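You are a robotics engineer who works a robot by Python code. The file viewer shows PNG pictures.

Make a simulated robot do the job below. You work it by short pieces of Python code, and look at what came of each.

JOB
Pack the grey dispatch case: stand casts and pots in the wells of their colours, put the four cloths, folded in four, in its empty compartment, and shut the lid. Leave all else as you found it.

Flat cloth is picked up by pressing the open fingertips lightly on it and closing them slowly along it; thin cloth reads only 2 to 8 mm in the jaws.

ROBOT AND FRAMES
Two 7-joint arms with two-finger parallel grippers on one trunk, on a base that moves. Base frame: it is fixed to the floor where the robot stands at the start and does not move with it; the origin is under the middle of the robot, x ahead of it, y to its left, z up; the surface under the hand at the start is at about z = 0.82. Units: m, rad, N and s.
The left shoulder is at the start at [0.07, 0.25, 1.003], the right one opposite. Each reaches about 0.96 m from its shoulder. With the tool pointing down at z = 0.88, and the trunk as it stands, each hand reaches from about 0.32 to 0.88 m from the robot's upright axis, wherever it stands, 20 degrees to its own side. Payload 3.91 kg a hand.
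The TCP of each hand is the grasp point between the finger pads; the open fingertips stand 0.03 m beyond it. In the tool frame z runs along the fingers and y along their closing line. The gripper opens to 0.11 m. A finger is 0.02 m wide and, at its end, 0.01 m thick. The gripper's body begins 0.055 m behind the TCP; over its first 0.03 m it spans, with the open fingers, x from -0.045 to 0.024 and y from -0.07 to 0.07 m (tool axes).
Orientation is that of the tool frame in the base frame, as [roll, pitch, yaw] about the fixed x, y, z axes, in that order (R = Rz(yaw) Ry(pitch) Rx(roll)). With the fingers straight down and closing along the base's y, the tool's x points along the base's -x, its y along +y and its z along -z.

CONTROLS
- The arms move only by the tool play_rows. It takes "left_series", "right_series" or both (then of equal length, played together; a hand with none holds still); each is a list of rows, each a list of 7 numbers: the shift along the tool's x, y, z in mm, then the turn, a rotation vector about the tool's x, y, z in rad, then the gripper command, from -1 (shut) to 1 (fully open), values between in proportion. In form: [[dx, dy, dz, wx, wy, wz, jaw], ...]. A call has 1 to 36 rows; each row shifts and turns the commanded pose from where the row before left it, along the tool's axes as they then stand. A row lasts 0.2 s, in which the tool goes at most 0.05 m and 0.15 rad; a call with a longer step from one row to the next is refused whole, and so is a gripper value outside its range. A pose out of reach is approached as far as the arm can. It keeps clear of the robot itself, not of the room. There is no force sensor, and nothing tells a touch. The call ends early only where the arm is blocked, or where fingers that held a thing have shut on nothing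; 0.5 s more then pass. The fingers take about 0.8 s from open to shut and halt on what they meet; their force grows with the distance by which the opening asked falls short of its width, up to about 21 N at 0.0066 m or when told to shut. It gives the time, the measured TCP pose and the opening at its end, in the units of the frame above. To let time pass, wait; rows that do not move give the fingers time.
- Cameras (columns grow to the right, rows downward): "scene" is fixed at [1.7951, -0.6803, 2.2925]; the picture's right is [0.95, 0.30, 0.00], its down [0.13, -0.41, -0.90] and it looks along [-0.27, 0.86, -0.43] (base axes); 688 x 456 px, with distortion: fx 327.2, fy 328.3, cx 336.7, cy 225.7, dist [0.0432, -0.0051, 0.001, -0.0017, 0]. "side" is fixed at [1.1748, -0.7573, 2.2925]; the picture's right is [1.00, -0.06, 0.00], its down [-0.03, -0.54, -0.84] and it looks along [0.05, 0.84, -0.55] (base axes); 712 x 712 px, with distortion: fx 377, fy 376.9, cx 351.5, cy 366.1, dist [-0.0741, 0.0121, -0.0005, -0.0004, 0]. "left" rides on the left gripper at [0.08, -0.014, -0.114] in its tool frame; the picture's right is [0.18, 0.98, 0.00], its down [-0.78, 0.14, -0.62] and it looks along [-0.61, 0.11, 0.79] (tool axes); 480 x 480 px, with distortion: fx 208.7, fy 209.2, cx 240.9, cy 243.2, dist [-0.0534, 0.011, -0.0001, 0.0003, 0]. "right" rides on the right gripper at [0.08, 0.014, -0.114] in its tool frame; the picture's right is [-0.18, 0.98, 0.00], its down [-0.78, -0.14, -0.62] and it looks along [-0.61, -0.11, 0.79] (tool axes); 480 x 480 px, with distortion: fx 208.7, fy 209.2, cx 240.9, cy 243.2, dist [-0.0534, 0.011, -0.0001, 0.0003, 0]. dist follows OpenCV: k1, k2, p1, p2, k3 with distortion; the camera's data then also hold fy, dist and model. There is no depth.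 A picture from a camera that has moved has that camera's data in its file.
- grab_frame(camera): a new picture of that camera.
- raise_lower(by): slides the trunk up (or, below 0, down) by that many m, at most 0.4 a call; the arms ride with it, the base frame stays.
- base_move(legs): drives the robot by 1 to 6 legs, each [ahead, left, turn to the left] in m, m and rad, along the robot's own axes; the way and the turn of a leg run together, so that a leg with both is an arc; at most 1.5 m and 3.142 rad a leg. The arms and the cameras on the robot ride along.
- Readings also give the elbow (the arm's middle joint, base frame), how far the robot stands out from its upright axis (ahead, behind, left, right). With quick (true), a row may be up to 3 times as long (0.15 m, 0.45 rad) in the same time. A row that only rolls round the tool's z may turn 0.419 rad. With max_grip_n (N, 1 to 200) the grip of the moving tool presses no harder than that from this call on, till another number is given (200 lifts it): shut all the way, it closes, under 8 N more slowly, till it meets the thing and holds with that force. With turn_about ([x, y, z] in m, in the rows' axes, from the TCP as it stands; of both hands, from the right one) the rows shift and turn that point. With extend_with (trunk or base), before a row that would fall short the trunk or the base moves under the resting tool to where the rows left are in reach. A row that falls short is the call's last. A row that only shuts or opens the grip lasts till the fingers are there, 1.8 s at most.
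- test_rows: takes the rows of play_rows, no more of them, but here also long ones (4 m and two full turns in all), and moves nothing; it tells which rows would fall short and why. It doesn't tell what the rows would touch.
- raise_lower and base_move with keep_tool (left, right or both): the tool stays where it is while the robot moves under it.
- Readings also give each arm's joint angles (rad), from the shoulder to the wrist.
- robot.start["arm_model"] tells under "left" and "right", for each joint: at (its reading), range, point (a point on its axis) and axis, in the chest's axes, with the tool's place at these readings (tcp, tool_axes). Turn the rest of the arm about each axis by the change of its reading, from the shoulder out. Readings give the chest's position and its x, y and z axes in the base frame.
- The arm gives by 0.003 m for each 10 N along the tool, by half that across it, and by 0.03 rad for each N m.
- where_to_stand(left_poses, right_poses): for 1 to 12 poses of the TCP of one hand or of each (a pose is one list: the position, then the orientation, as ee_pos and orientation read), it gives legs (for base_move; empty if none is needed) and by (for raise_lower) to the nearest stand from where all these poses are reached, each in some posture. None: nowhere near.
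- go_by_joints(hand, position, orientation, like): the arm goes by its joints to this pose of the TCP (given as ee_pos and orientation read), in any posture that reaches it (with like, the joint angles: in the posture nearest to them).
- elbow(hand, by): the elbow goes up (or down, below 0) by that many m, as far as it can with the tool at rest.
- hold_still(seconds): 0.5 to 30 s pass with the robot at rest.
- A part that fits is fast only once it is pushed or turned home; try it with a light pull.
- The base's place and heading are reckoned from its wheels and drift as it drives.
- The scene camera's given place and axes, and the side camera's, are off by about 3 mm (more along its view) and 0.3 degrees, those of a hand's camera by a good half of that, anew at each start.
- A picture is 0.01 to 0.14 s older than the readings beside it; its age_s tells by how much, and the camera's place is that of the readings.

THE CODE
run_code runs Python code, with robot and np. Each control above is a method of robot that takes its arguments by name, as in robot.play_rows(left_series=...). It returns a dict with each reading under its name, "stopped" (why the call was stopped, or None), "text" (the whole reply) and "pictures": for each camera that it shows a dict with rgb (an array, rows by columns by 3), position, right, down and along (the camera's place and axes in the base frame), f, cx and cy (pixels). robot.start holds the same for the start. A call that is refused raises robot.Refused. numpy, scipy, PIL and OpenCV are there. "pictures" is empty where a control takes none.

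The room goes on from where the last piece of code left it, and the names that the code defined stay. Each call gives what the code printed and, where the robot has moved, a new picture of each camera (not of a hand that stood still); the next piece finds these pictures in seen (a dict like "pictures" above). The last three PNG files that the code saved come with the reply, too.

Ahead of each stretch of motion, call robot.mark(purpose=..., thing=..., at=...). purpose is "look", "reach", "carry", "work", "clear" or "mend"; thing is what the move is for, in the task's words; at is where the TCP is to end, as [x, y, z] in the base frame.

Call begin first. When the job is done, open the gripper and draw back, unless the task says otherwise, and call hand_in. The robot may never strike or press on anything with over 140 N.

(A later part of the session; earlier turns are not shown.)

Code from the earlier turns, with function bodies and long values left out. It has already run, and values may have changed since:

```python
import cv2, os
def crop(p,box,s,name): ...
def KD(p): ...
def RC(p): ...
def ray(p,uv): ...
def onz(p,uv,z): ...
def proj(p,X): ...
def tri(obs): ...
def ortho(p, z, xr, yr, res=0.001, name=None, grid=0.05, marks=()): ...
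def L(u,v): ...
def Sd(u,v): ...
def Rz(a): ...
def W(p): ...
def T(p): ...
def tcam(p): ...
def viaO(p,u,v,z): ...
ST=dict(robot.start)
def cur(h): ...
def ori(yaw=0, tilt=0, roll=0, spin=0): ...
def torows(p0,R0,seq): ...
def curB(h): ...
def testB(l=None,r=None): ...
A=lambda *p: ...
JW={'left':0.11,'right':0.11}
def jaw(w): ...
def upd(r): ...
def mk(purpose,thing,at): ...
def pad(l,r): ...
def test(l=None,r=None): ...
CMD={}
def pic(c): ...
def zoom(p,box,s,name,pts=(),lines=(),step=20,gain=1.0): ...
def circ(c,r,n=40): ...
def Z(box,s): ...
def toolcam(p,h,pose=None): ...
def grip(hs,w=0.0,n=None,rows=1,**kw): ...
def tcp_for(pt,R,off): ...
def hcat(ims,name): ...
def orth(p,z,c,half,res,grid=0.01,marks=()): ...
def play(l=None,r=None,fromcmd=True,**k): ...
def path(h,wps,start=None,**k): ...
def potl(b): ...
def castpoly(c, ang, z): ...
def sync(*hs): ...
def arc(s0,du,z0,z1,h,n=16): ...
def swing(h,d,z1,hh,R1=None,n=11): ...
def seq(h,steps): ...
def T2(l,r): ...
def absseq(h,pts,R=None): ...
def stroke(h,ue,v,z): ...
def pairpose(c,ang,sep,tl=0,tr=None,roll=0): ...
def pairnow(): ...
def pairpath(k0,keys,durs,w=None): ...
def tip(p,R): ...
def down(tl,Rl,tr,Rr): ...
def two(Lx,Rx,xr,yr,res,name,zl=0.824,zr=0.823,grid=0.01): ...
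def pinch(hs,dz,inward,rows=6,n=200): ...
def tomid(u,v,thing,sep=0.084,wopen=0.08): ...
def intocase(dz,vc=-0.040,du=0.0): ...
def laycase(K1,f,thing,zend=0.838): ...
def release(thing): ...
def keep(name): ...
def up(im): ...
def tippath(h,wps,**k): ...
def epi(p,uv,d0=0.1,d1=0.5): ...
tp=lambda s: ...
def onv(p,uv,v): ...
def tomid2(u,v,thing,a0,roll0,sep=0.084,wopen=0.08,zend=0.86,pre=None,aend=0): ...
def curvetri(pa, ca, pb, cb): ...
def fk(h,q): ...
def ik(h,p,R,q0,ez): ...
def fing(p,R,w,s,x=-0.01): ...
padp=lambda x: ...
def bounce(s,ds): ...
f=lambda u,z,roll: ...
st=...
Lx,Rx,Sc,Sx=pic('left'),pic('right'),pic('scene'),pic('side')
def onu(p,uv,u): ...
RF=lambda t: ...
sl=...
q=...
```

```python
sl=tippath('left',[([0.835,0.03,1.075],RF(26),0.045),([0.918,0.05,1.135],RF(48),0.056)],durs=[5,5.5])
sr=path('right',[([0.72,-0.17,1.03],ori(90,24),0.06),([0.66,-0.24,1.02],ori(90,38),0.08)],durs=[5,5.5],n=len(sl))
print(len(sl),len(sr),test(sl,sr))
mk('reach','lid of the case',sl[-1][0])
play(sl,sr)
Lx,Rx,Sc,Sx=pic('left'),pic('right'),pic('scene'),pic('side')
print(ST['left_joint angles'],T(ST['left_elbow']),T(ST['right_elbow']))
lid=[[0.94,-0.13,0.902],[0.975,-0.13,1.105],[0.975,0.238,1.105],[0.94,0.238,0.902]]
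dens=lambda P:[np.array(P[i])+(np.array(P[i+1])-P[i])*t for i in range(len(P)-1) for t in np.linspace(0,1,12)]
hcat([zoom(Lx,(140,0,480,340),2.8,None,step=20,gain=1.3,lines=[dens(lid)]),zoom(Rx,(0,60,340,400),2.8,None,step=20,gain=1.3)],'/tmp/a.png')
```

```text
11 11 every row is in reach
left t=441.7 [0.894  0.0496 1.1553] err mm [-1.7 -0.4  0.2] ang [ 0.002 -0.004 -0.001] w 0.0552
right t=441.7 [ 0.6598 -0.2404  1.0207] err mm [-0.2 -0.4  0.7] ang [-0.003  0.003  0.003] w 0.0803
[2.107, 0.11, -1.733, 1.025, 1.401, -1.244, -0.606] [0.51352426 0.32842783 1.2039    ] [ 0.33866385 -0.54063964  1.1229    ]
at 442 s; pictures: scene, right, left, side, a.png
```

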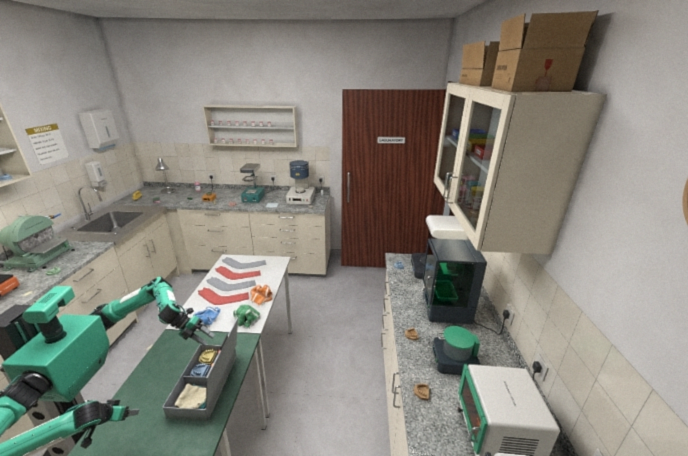

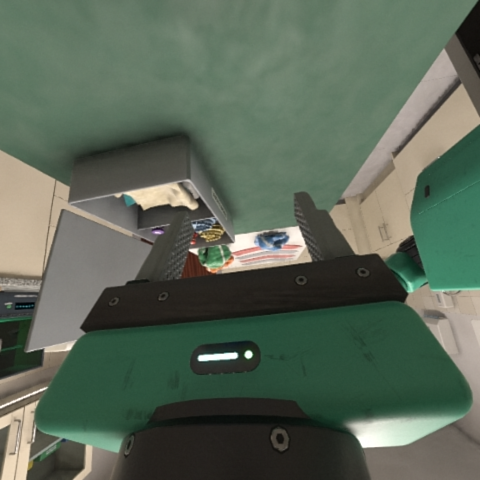

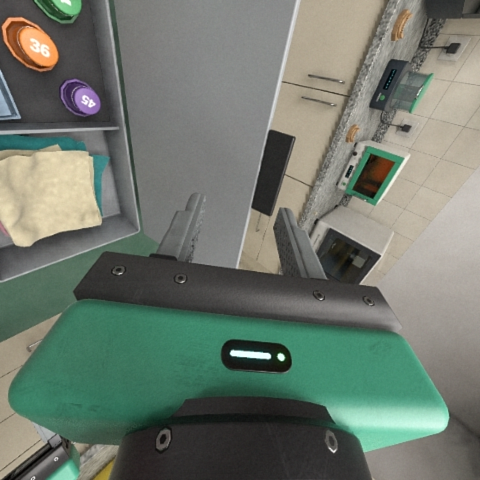

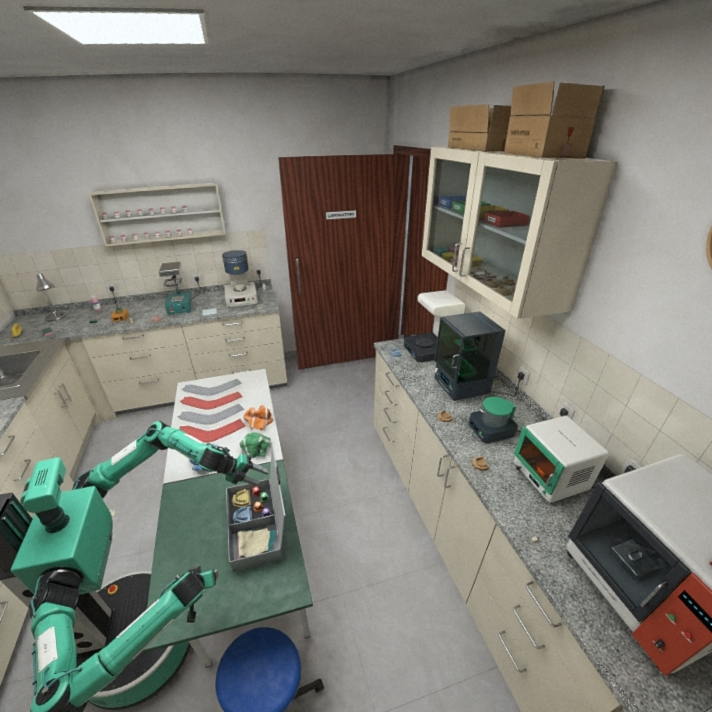

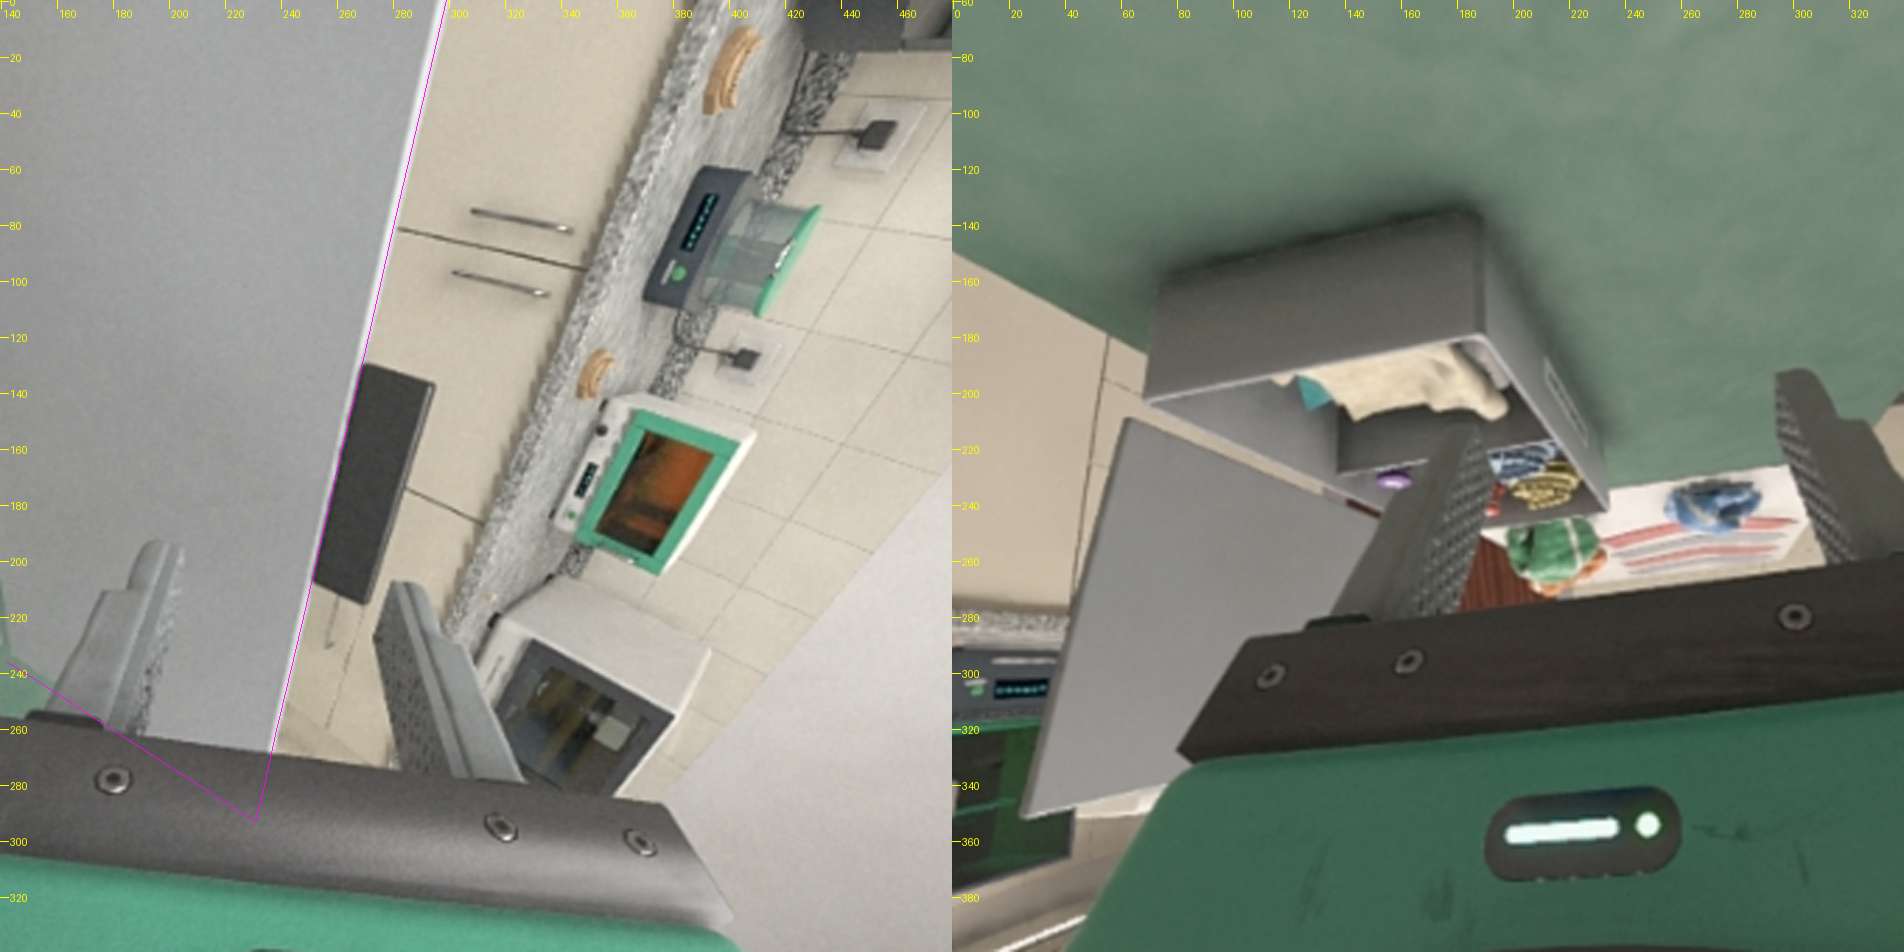

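```python
def onlid(p,uv):
    d=ray(p,uv); o=p['position']; n=np.array([1,0,-0.172]); return o+d*(n@np.array([0.975,0,1.105])-n@o)/(n@d)
print([onlid(Lx,q).round(4) for q in [(270,129),(295,136.5),(251.5,207),(270,215)]])
print('R cam corners',onv(Rx,(25,351),-0.133).round(4),onv(Rx,(62,209),-0.133).round(4),onv(Rx,(69.5,203.5),-0.133).round(4),onv(Rx,(189,179),-0.133).round(4))
H=np.array([0.941,0.900]); rT=0.234
def fork(phi,t,s=0.022,clr=0.013,v=0.05):
    ph=np.radians(phi); tt=np.radians(t); rel=tt-(np.pi/2-ph)
    a=np.array([np.sin(tt),-np.cos(tt)]); n=np.array([np.cos(tt),np.sin(tt)])
    Tt=H+rT*np.array([-np.cos(ph),np.sin(ph)])
    F=Tt-s*np.tan(rel)/2*n+s*a; w=s*abs(np.tan(rel))+0.005/np.cos(rel)+clr
    return np.array([F[0],v,F[1]]),RF(t),w
print(fork(99.6,48)[0],fork(99.6,48)[2],H+rT*np.array([0.167,0.986]))
F,R_,w_=fork(99.6,48)
sl=tippath('left',[(F-0.028*R_[:,2]+[0,0,0.002],R_,w_),(F,R_,w_,0.012)],v=0.02)
print(len(sl),test(sl,None))
mk('reach','lid of the case',sl[-1][0])
play(sl,None)
Lx=pic('left'); zoom(Lx,(160,110,340,290),5,'/tmp/a.png',step=10,gain=1.5)
print(ST['left_joint angles'],T(ST['left_elbow']))
```

```text
[array([0.9752, 0.1008, 1.1061]), array([0.9793, 0.1008, 1.13  ]), array([0.9751, 0.0214, 1.1059]), array([0.9791, 0.0219, 1.1287])]
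R cam corners [ 0.9683 -0.133   1.1004] [ 0.9334 -0.133   0.9075] [ 0.921  -0.133   0.9009] [ 0.7326 -0.133   0.8998]
[0.98477488 0.05       1.1031211 ] 0.05699782650281316 [0.980078 1.130724]
7 every row is in reach
left t=444.2 [0.961  0.0496 1.1236] err mm [-1.5 -0.4  0.4] ang [ 0.004 -0.004 -0.001] w 0.0552
[2.002, -0.019, -1.744, 0.703, 1.412, -1.154, -0.784] [0.53332462 0.27661137 1.167     ]
at 444 s; pictures: scene, left, side, a.png
```

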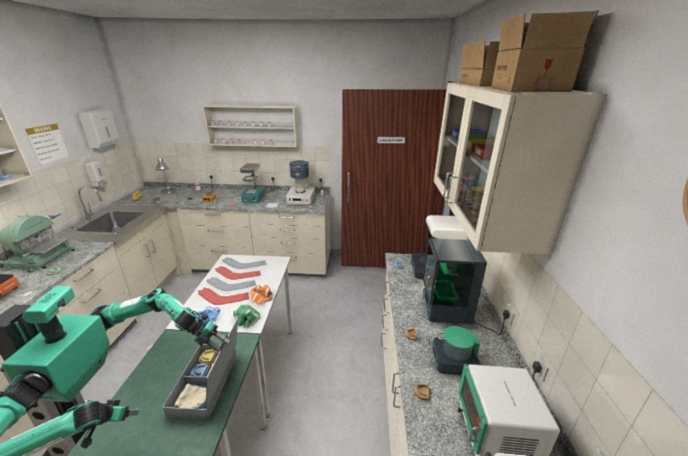

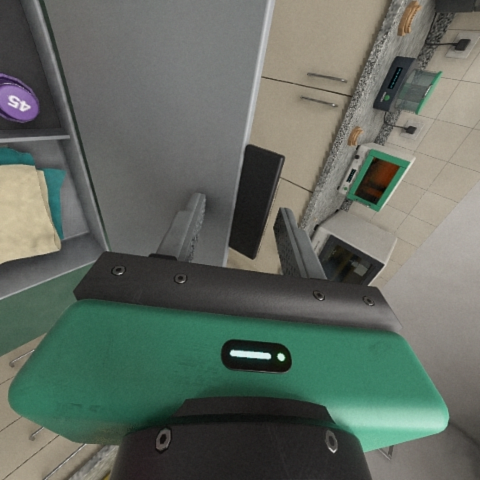

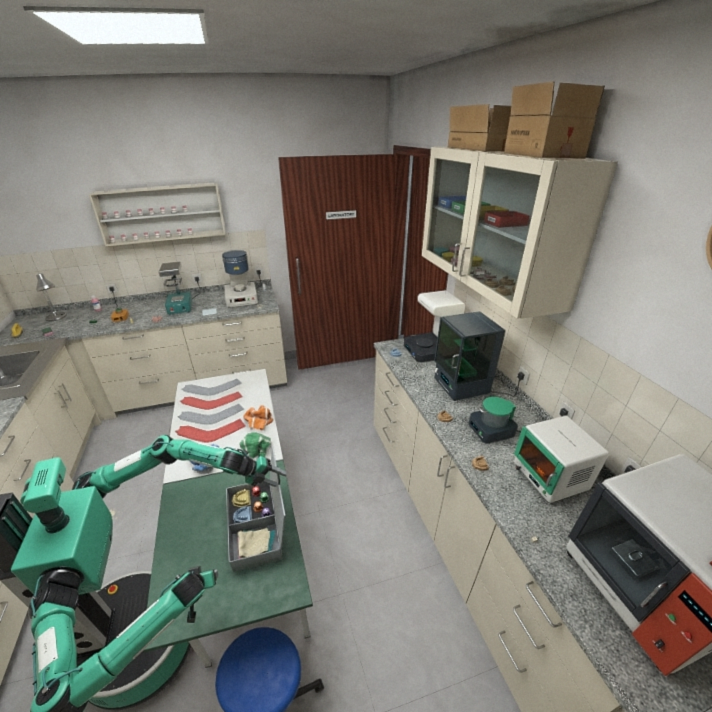

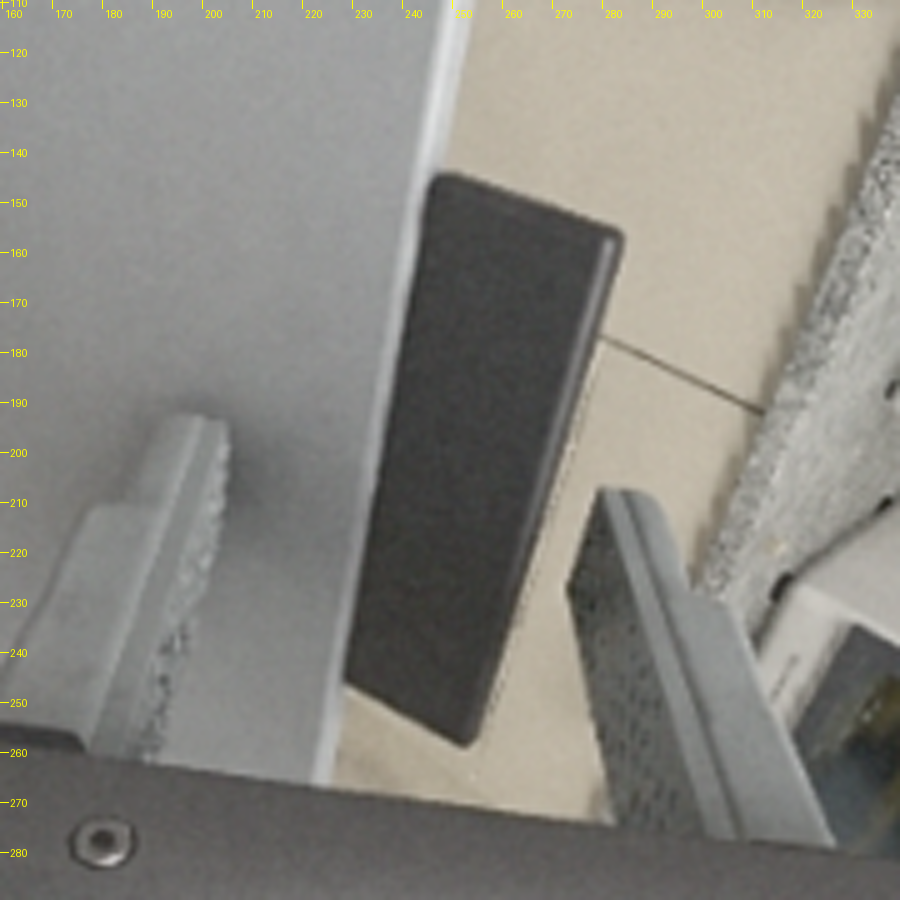

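```python
def arc(p0,p1,N,tf):
    out=[]
    for x in np.linspace(0,1,N+1)[1:]:
        e=0.35*x+0.65*(3*x*x-2*x**3); phi=p0+(p1-p0)*e
        F,R_,w_=fork(phi,tf(phi),clr=0.016); out.append((tip(F,R_),R_,min(0.056,w_)))
    return out
tf=lambda phi: float(np.interp(phi,[0,25,55,100],[66,58,48,48]))
sl=arc(99.6,25,16,tf); print([round(s[2],3) for s in sl],test(sl,None))
mk('work','lid of the case: shut it',sl[-1][0])
play(sl,None,max_grip_n=10)
Lx,Rx,Sc,Sx=pic('left'),pic('right'),pic('scene'),pic('side')
hcat([zoom(Lx,(160,110,340,290),5,None,step=10,gain=1.5),zoom(Rx,(40,110,280,300),4.7,None,step=20,gain=1.4)],'/tmp/a.png')
print(ST['left_joint angles'],T(ST['left_elbow']))
```

```text
[0.056, np.float64(0.053), np.float64(0.048), np.float64(0.044), np.float64(0.04), np.float64(0.036), np.float64(0.033), np.float64(0.029), np.float64(0.027), np.float64(0.025), np.float64(0.023), np.float64(0.022), np.float64(0.021), np.float64(0.022), np.float64(0.023), np.float64(0.024)] every row is in reach
left t=448.4 [0.7212 0.0508 1.0047] err mm [-1.6  0.8  0.4] ang [-0.005 -0.003 -0.007] w 0.0234
[2.135, 0.305, -1.897, 1.93, 0.983, -1.316, 0.202] [0.49867175 0.40599227 1.206     ]
at 448 s; pictures: scene, left, side
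```

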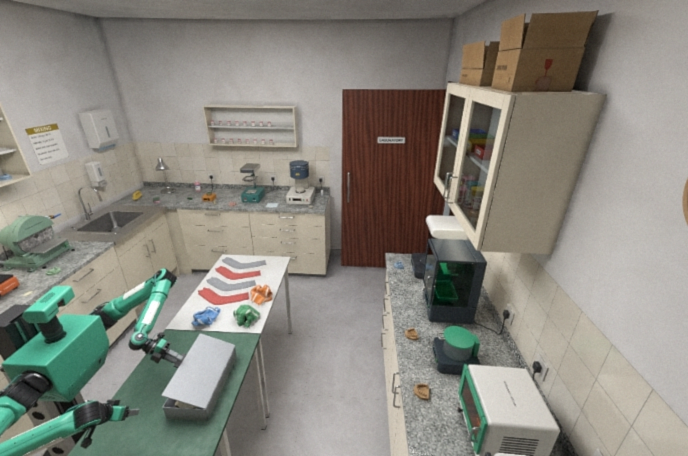

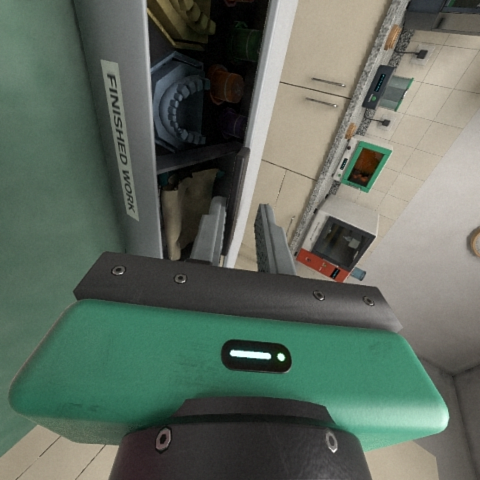

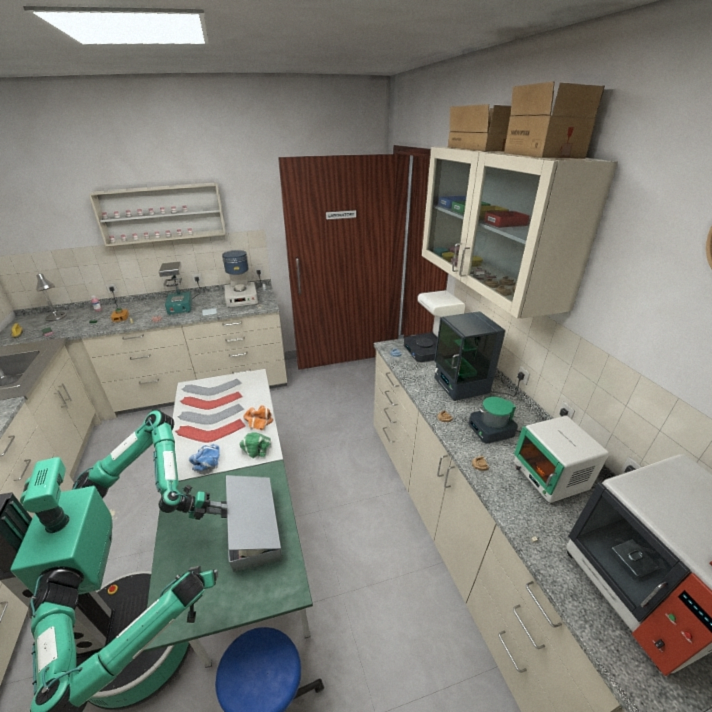

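```python
Lx,Rx=pic('left'),pic('right')
p,R=cur('left')
ph=np.radians(25); Tt=H+rT*np.array([-np.cos(ph),np.sin(ph)]); E=H+0.209*np.array([-np.cos(ph),np.sin(ph)])
hcat([zoom(Lx,(140,110,320,290),5,None,step=10,gain=1.6,lines=[[[Tt[0],v,Tt[1]] for v in np.linspace(0.02,0.1,5)],[[E[0],v,E[1]] for v in np.linspace(-0.1,0.2,15)]]),zoom(Rx,(40,110,280,300),4.7,None,step=20,gain=1.4)],'/tmp/a.png')
print(p+0.03*R[:,2])
```

```text
[0.7467386  0.05053911 0.98888671]
at 448 s; pictures: none, as the robot has not moved
```

View /tmp/a.png

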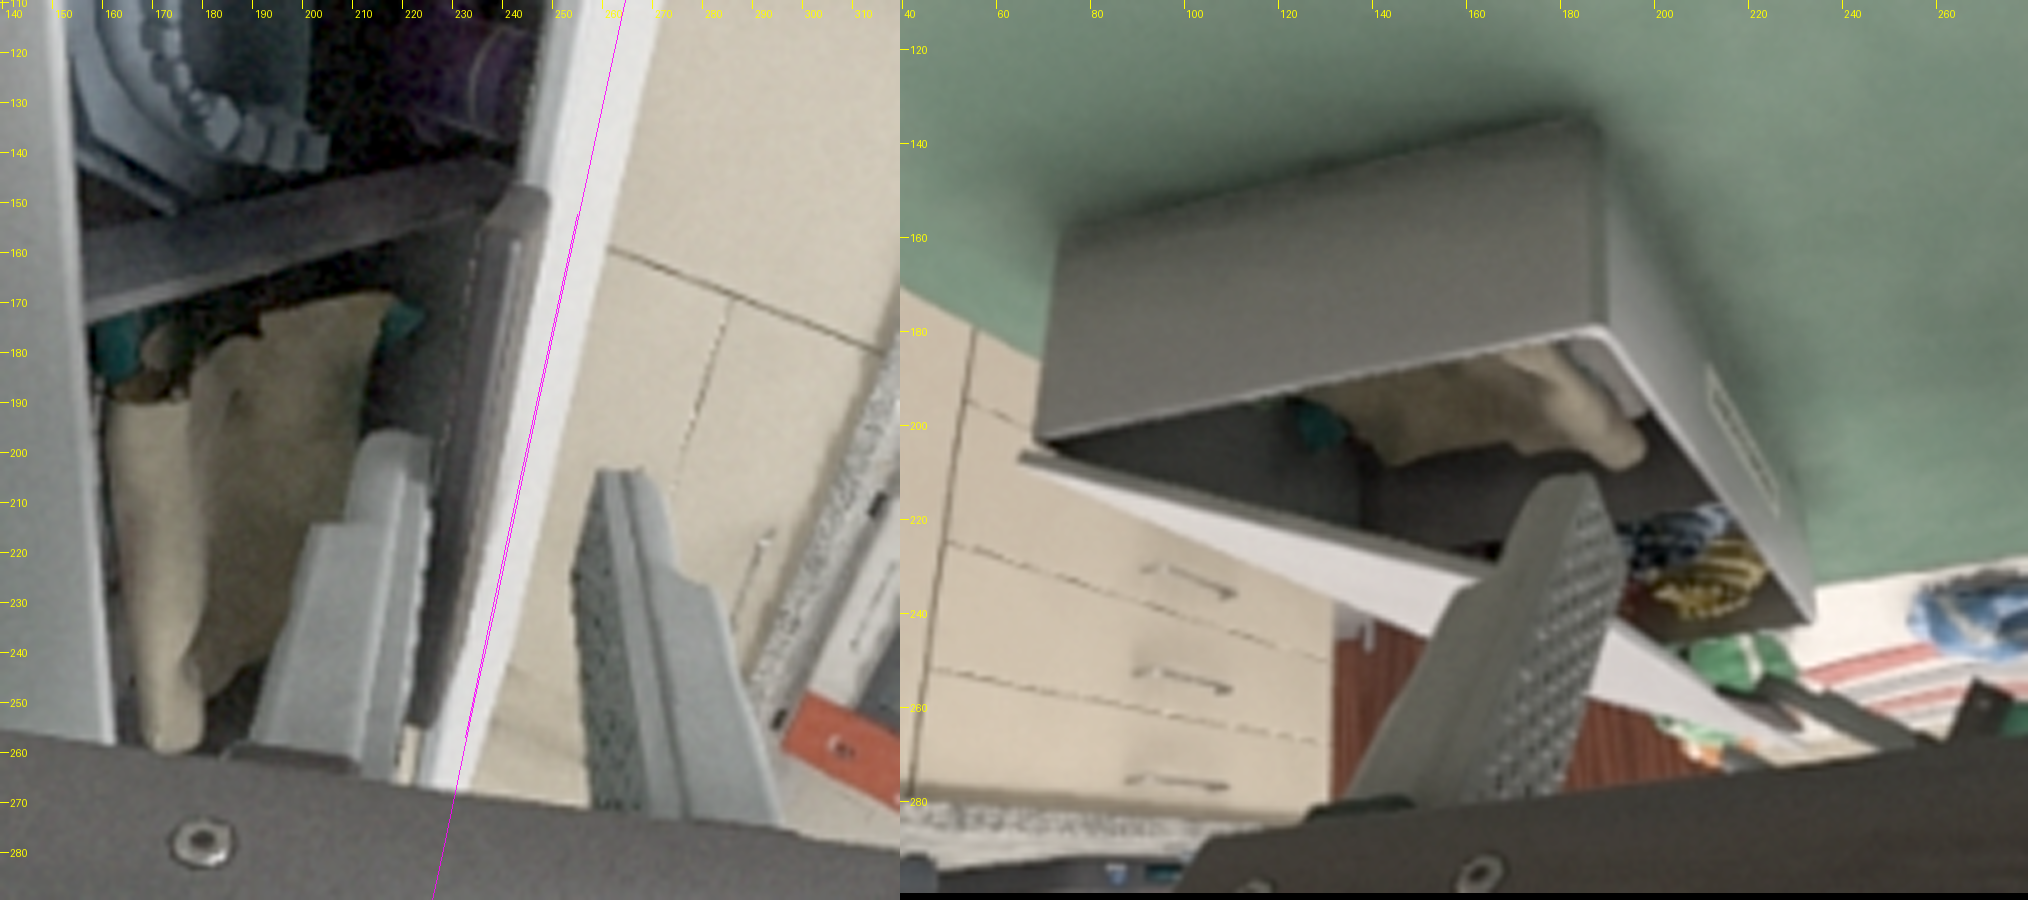

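```python
zoom(Lx,(140,110,320,290),5,'/tmp/lidL.png',step=10,gain=1.6,lines=[[[Tt[0],v,Tt[1]] for v in np.linspace(0.02,0.1,5)],[[E[0],v,E[1]] for v in np.linspace(-0.1,0.2,15)]])
zoom(Rx,(40,110,280,300),4,'/tmp/lidR.png',step=20,gain=1.4)
print([(f,os.path.getsize('/tmp/'+f)) for f in os.listdir('/tmp') if f.endswith('.png')][:10])
```

```text
[('lidR.png', 465751), ('_o.png', 273725), ('a.png', 1174766), ('lidL.png', 564282), ('b.png', 655768)]
at 448 s; pictures: lidL.png, lidR.png
```

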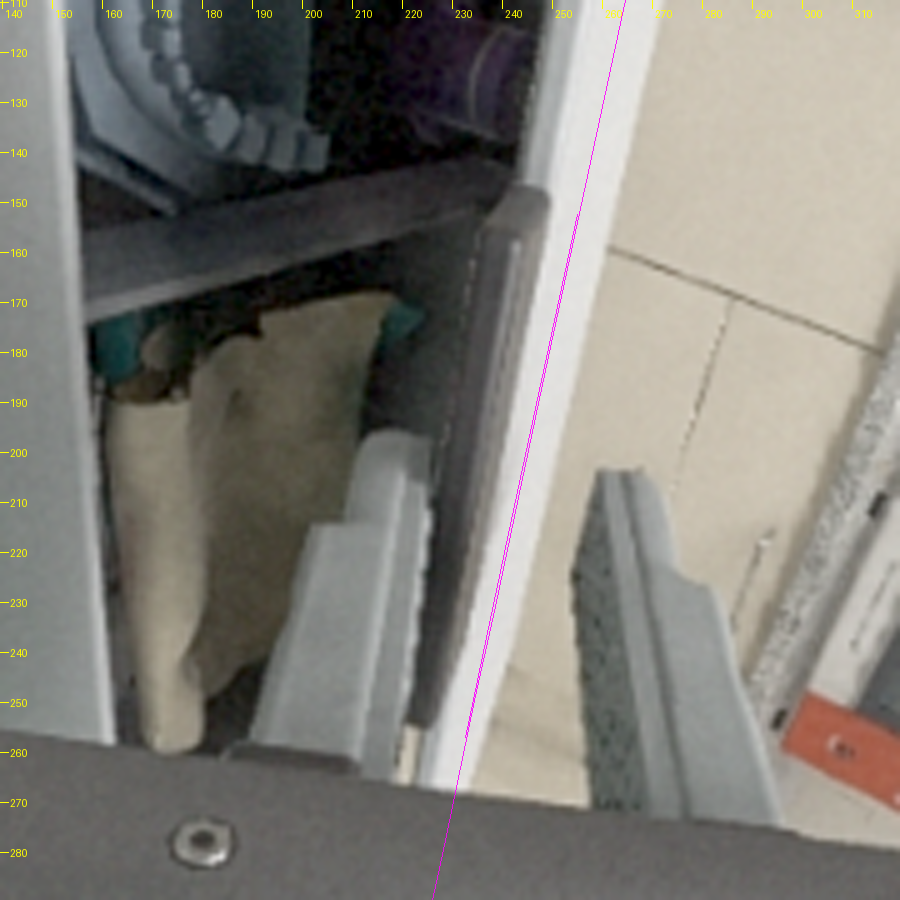

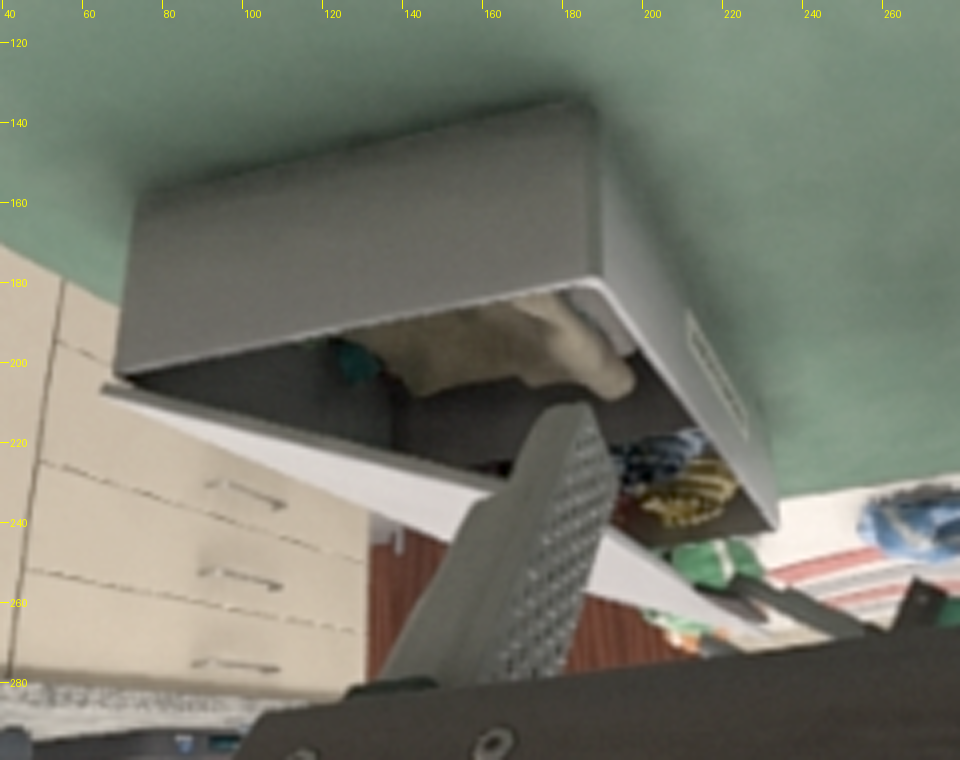

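```python
sl=arc(25,0.5,8,tf); print([round(float(s[2]),3) for s in sl],(sl[-1][0]+0.03*sl[-1][1][:,2]).round(4))
mk('work','lid of the case: shut it',sl[-1][0])
play(sl,None)
Lx,Rx,Sc,Sx=pic('left'),pic('right'),pic('scene'),pic('side')
zoom(Lx,(150,60,330,290),4.2,'/tmp/lidL.png',step=10,gain=1.4)
zoom(Rx,(50,120,290,280),5,'/tmp/lidR.png',step=20,gain=1.4)
print(ST['left_joint angles'],T(ST['left_elbow']))
```

```text
[0.024, 0.025, 0.026, 0.027, 0.028, 0.03, 0.031, 0.031] [0.7291 0.05   0.8974]
left t=450.6 [0.7006 0.0502 0.9126] err mm [-1.1  0.2  2.9] ang [-0.    -0.016 -0.007] w 0.0335
[2.005, 0.239, -2.04, 2.051, 0.632, -1.44, 0.483] [0.52778412 0.38147758 1.1599    ]
at 451 s; pictures: scene, left, side, lidL.png, lidR.png
```

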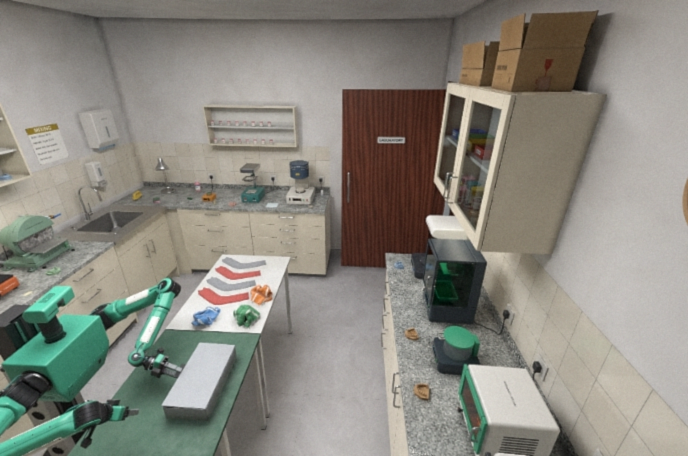

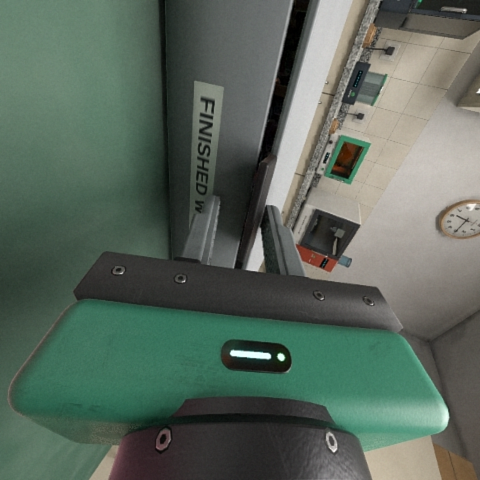

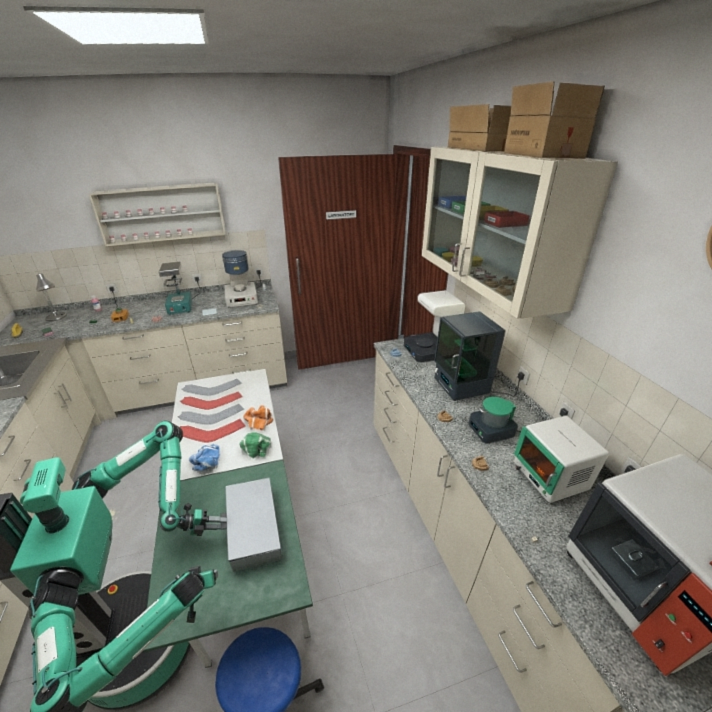

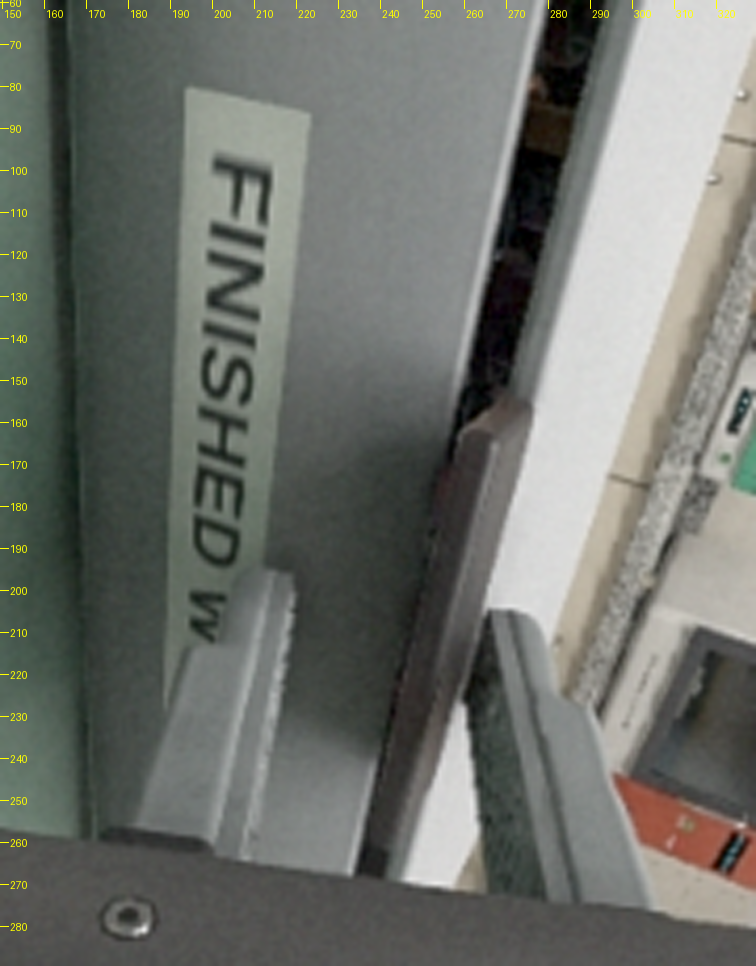

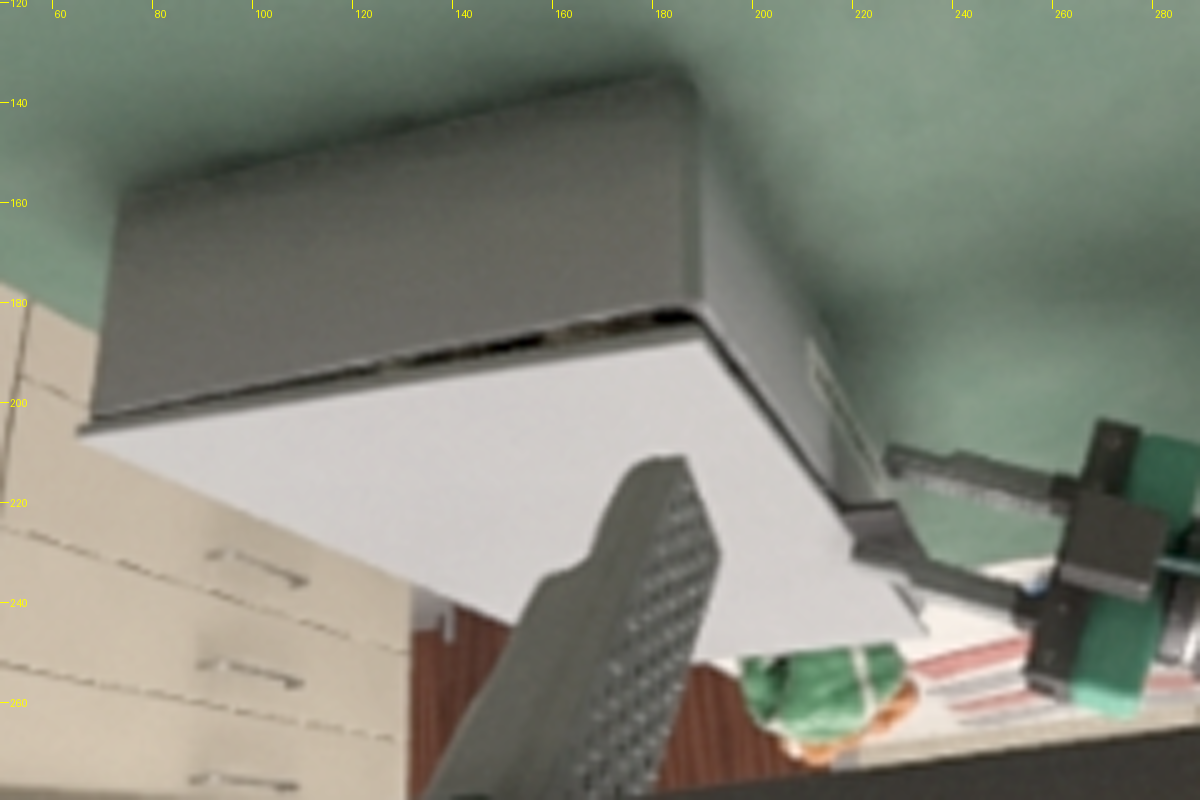

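```python
print(cur('left'), CMD['left'], JW)
Rx=pic('right'); Lx=pic('left'); Sx=pic('side')
a=zoom(Rx,(0,0,480,480),1.5,'r0.png'); b=zoom(Lx,(0,0,480,480),1.5,'l0.png')
```

```text
(array([0.70058817, 0.0502466 , 0.9126    ]), array([[ 0.00679627,  0.39419684,  0.9190009 ],
       [ 0.99997691, -0.00267913, -0.00624593],
       [ 0.        ,  0.91902213, -0.39420595]])) (array([0.70168222, 0.05      , 0.90971365]), array([[-9.08797824e-17,  4.09286154e-01,  9.12406074e-01],
       [ 1.00000000e+00,  2.22044605e-16,  0.00000000e+00],
       [-2.02594846e-16,  9.12406074e-01, -4.09286154e-01]])) {'left': np.float64(0.031097867036023727), 'right': np.float64(0.07999999999999999)}
at 451 s; pictures: r0.png, l0.png
```

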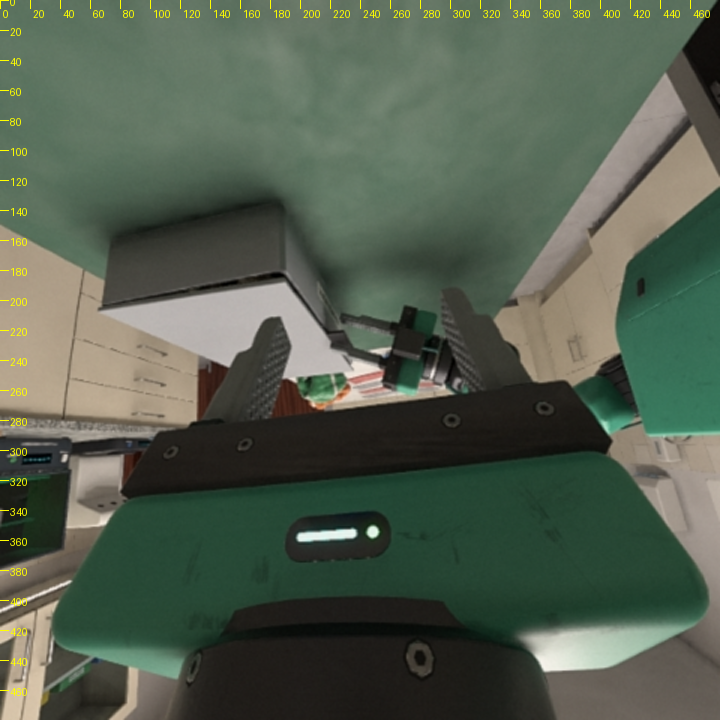

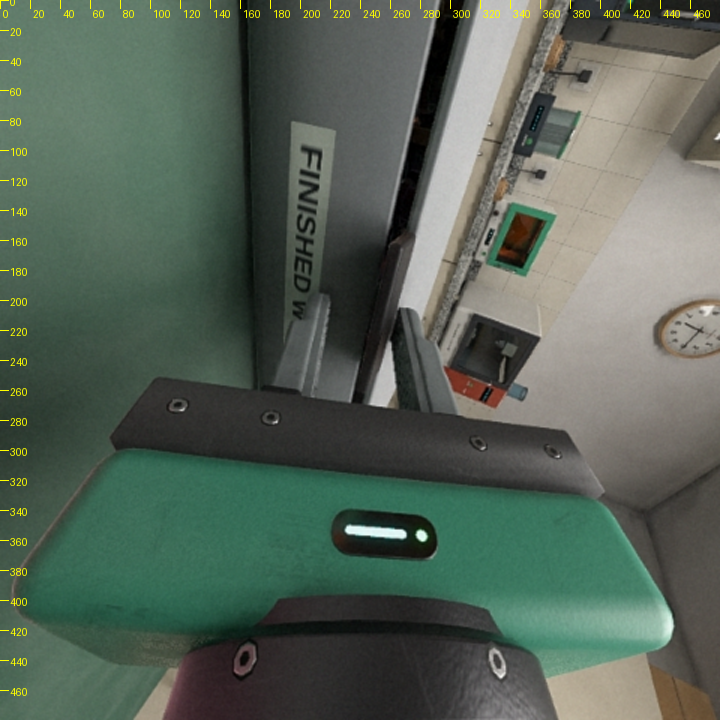

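```python
a=zoom(Rx,(50,120,290,280),4,'r1.png',gain=1.4)
b=zoom(Lx,(200,0,360,280),3,'l1.png',gain=1.8)
```

```text
at 451 s; pictures: r1.png, l1.png
```

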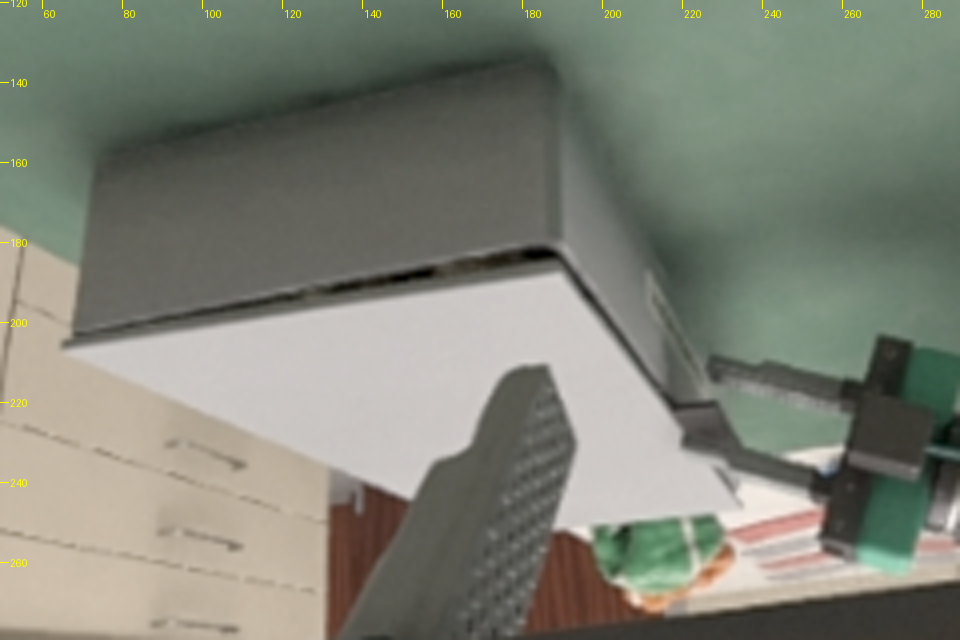

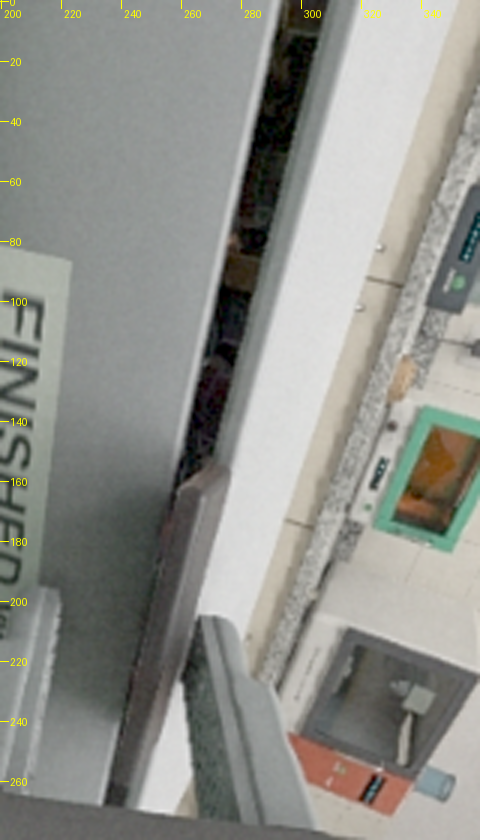

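```python
R0=CMD['left'][1]
w1=tippath('left',[((0.692,0.05,0.905),R0,0.031,0.025),((0.690,0.05,0.945),RF(45),0.02,0.03),((0.735,0.05,0.955),RF(10),0.0,0.03),((0.748,0.05,0.925),RF(0),0.0,0.02)])
print(len(w1))
for p,R,j in w1: print((p+0.03*R[:,2]).round(3), round(np.degrees(np.arcsin(R[0,2])),1), round(j,3))
w2=[(tip((0.748,0.05,z),RF(0)),RF(0),0.0) for z in (0.918,0.913,0.909,0.905,0.902,0.900,0.900)]
print(test(w1+w2,None))
```

```text
14
[0.713 0.05  0.9  ] 65.8 0.031
[0.694 0.05  0.904] 65.8 0.031
[0.692 0.05  0.911] 64.2 0.03
[0.691 0.05  0.926] 58.0 0.027
[0.69 0.05 0.94] 50.0 0.023
[0.69  0.05  0.946] 43.3 0.019
[0.694 0.05  0.949] 37.0 0.015
[0.702 0.05  0.951] 30.4 0.01
[0.712 0.05  0.953] 23.9 0.006
[0.723 0.05  0.955] 17.8 0.002
[0.732 0.05  0.955] 12.3 0.0
[0.738 0.05  0.952] 7.4 0.0
[0.745 0.05  0.936] 2.6 0.0
[0.748 0.05  0.925] -0.0 0.0
every row is in reach
at 451 s; pictures: scene, side
```

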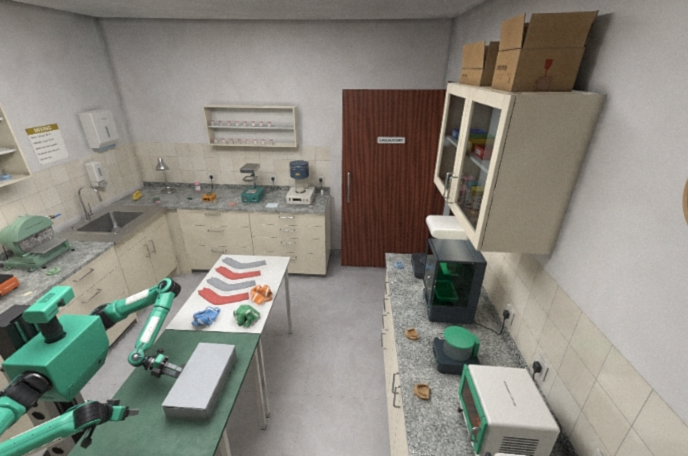

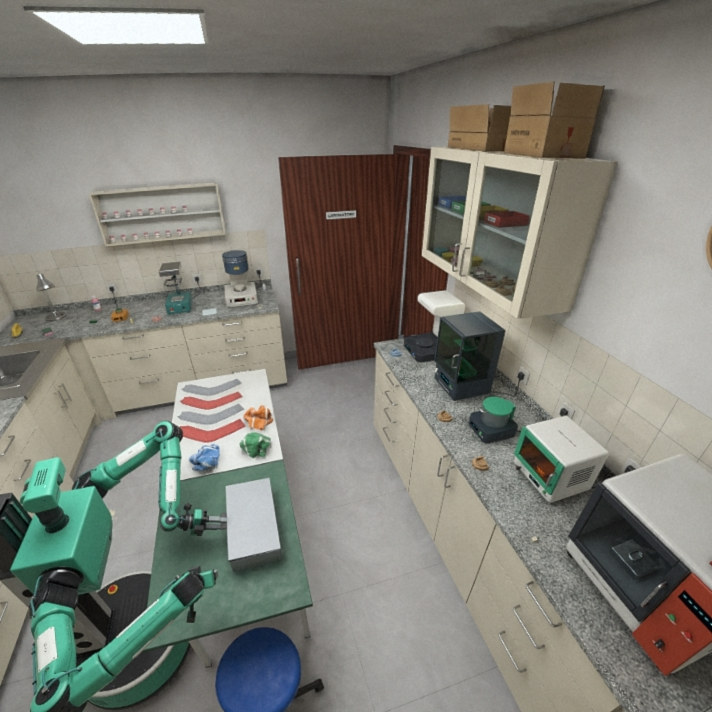

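```python
mk('work','lid of the grey dispatch case',tip((0.748,0.05,0.900),RF(0)))
play(w1+w2,None,max_grip_n=200)
print('tip',(cur('left')[0]+0.03*cur('left')[1][:,2]).round(4))
Rx=pic('right'); Lx=pic('left')
a=zoom(Rx,(50,120,290,280),4,'r1.png',gain=1.4)
```

```text
left t=455.0 [0.7471 0.0502 0.9372] err mm [-0.9  0.2  7.2] ang [ 0.003 -0.011 -0.005] w 0.0
tip [0.7474 0.0503 0.9072]
at 455 s; pictures: scene, left, side, r1.png
```

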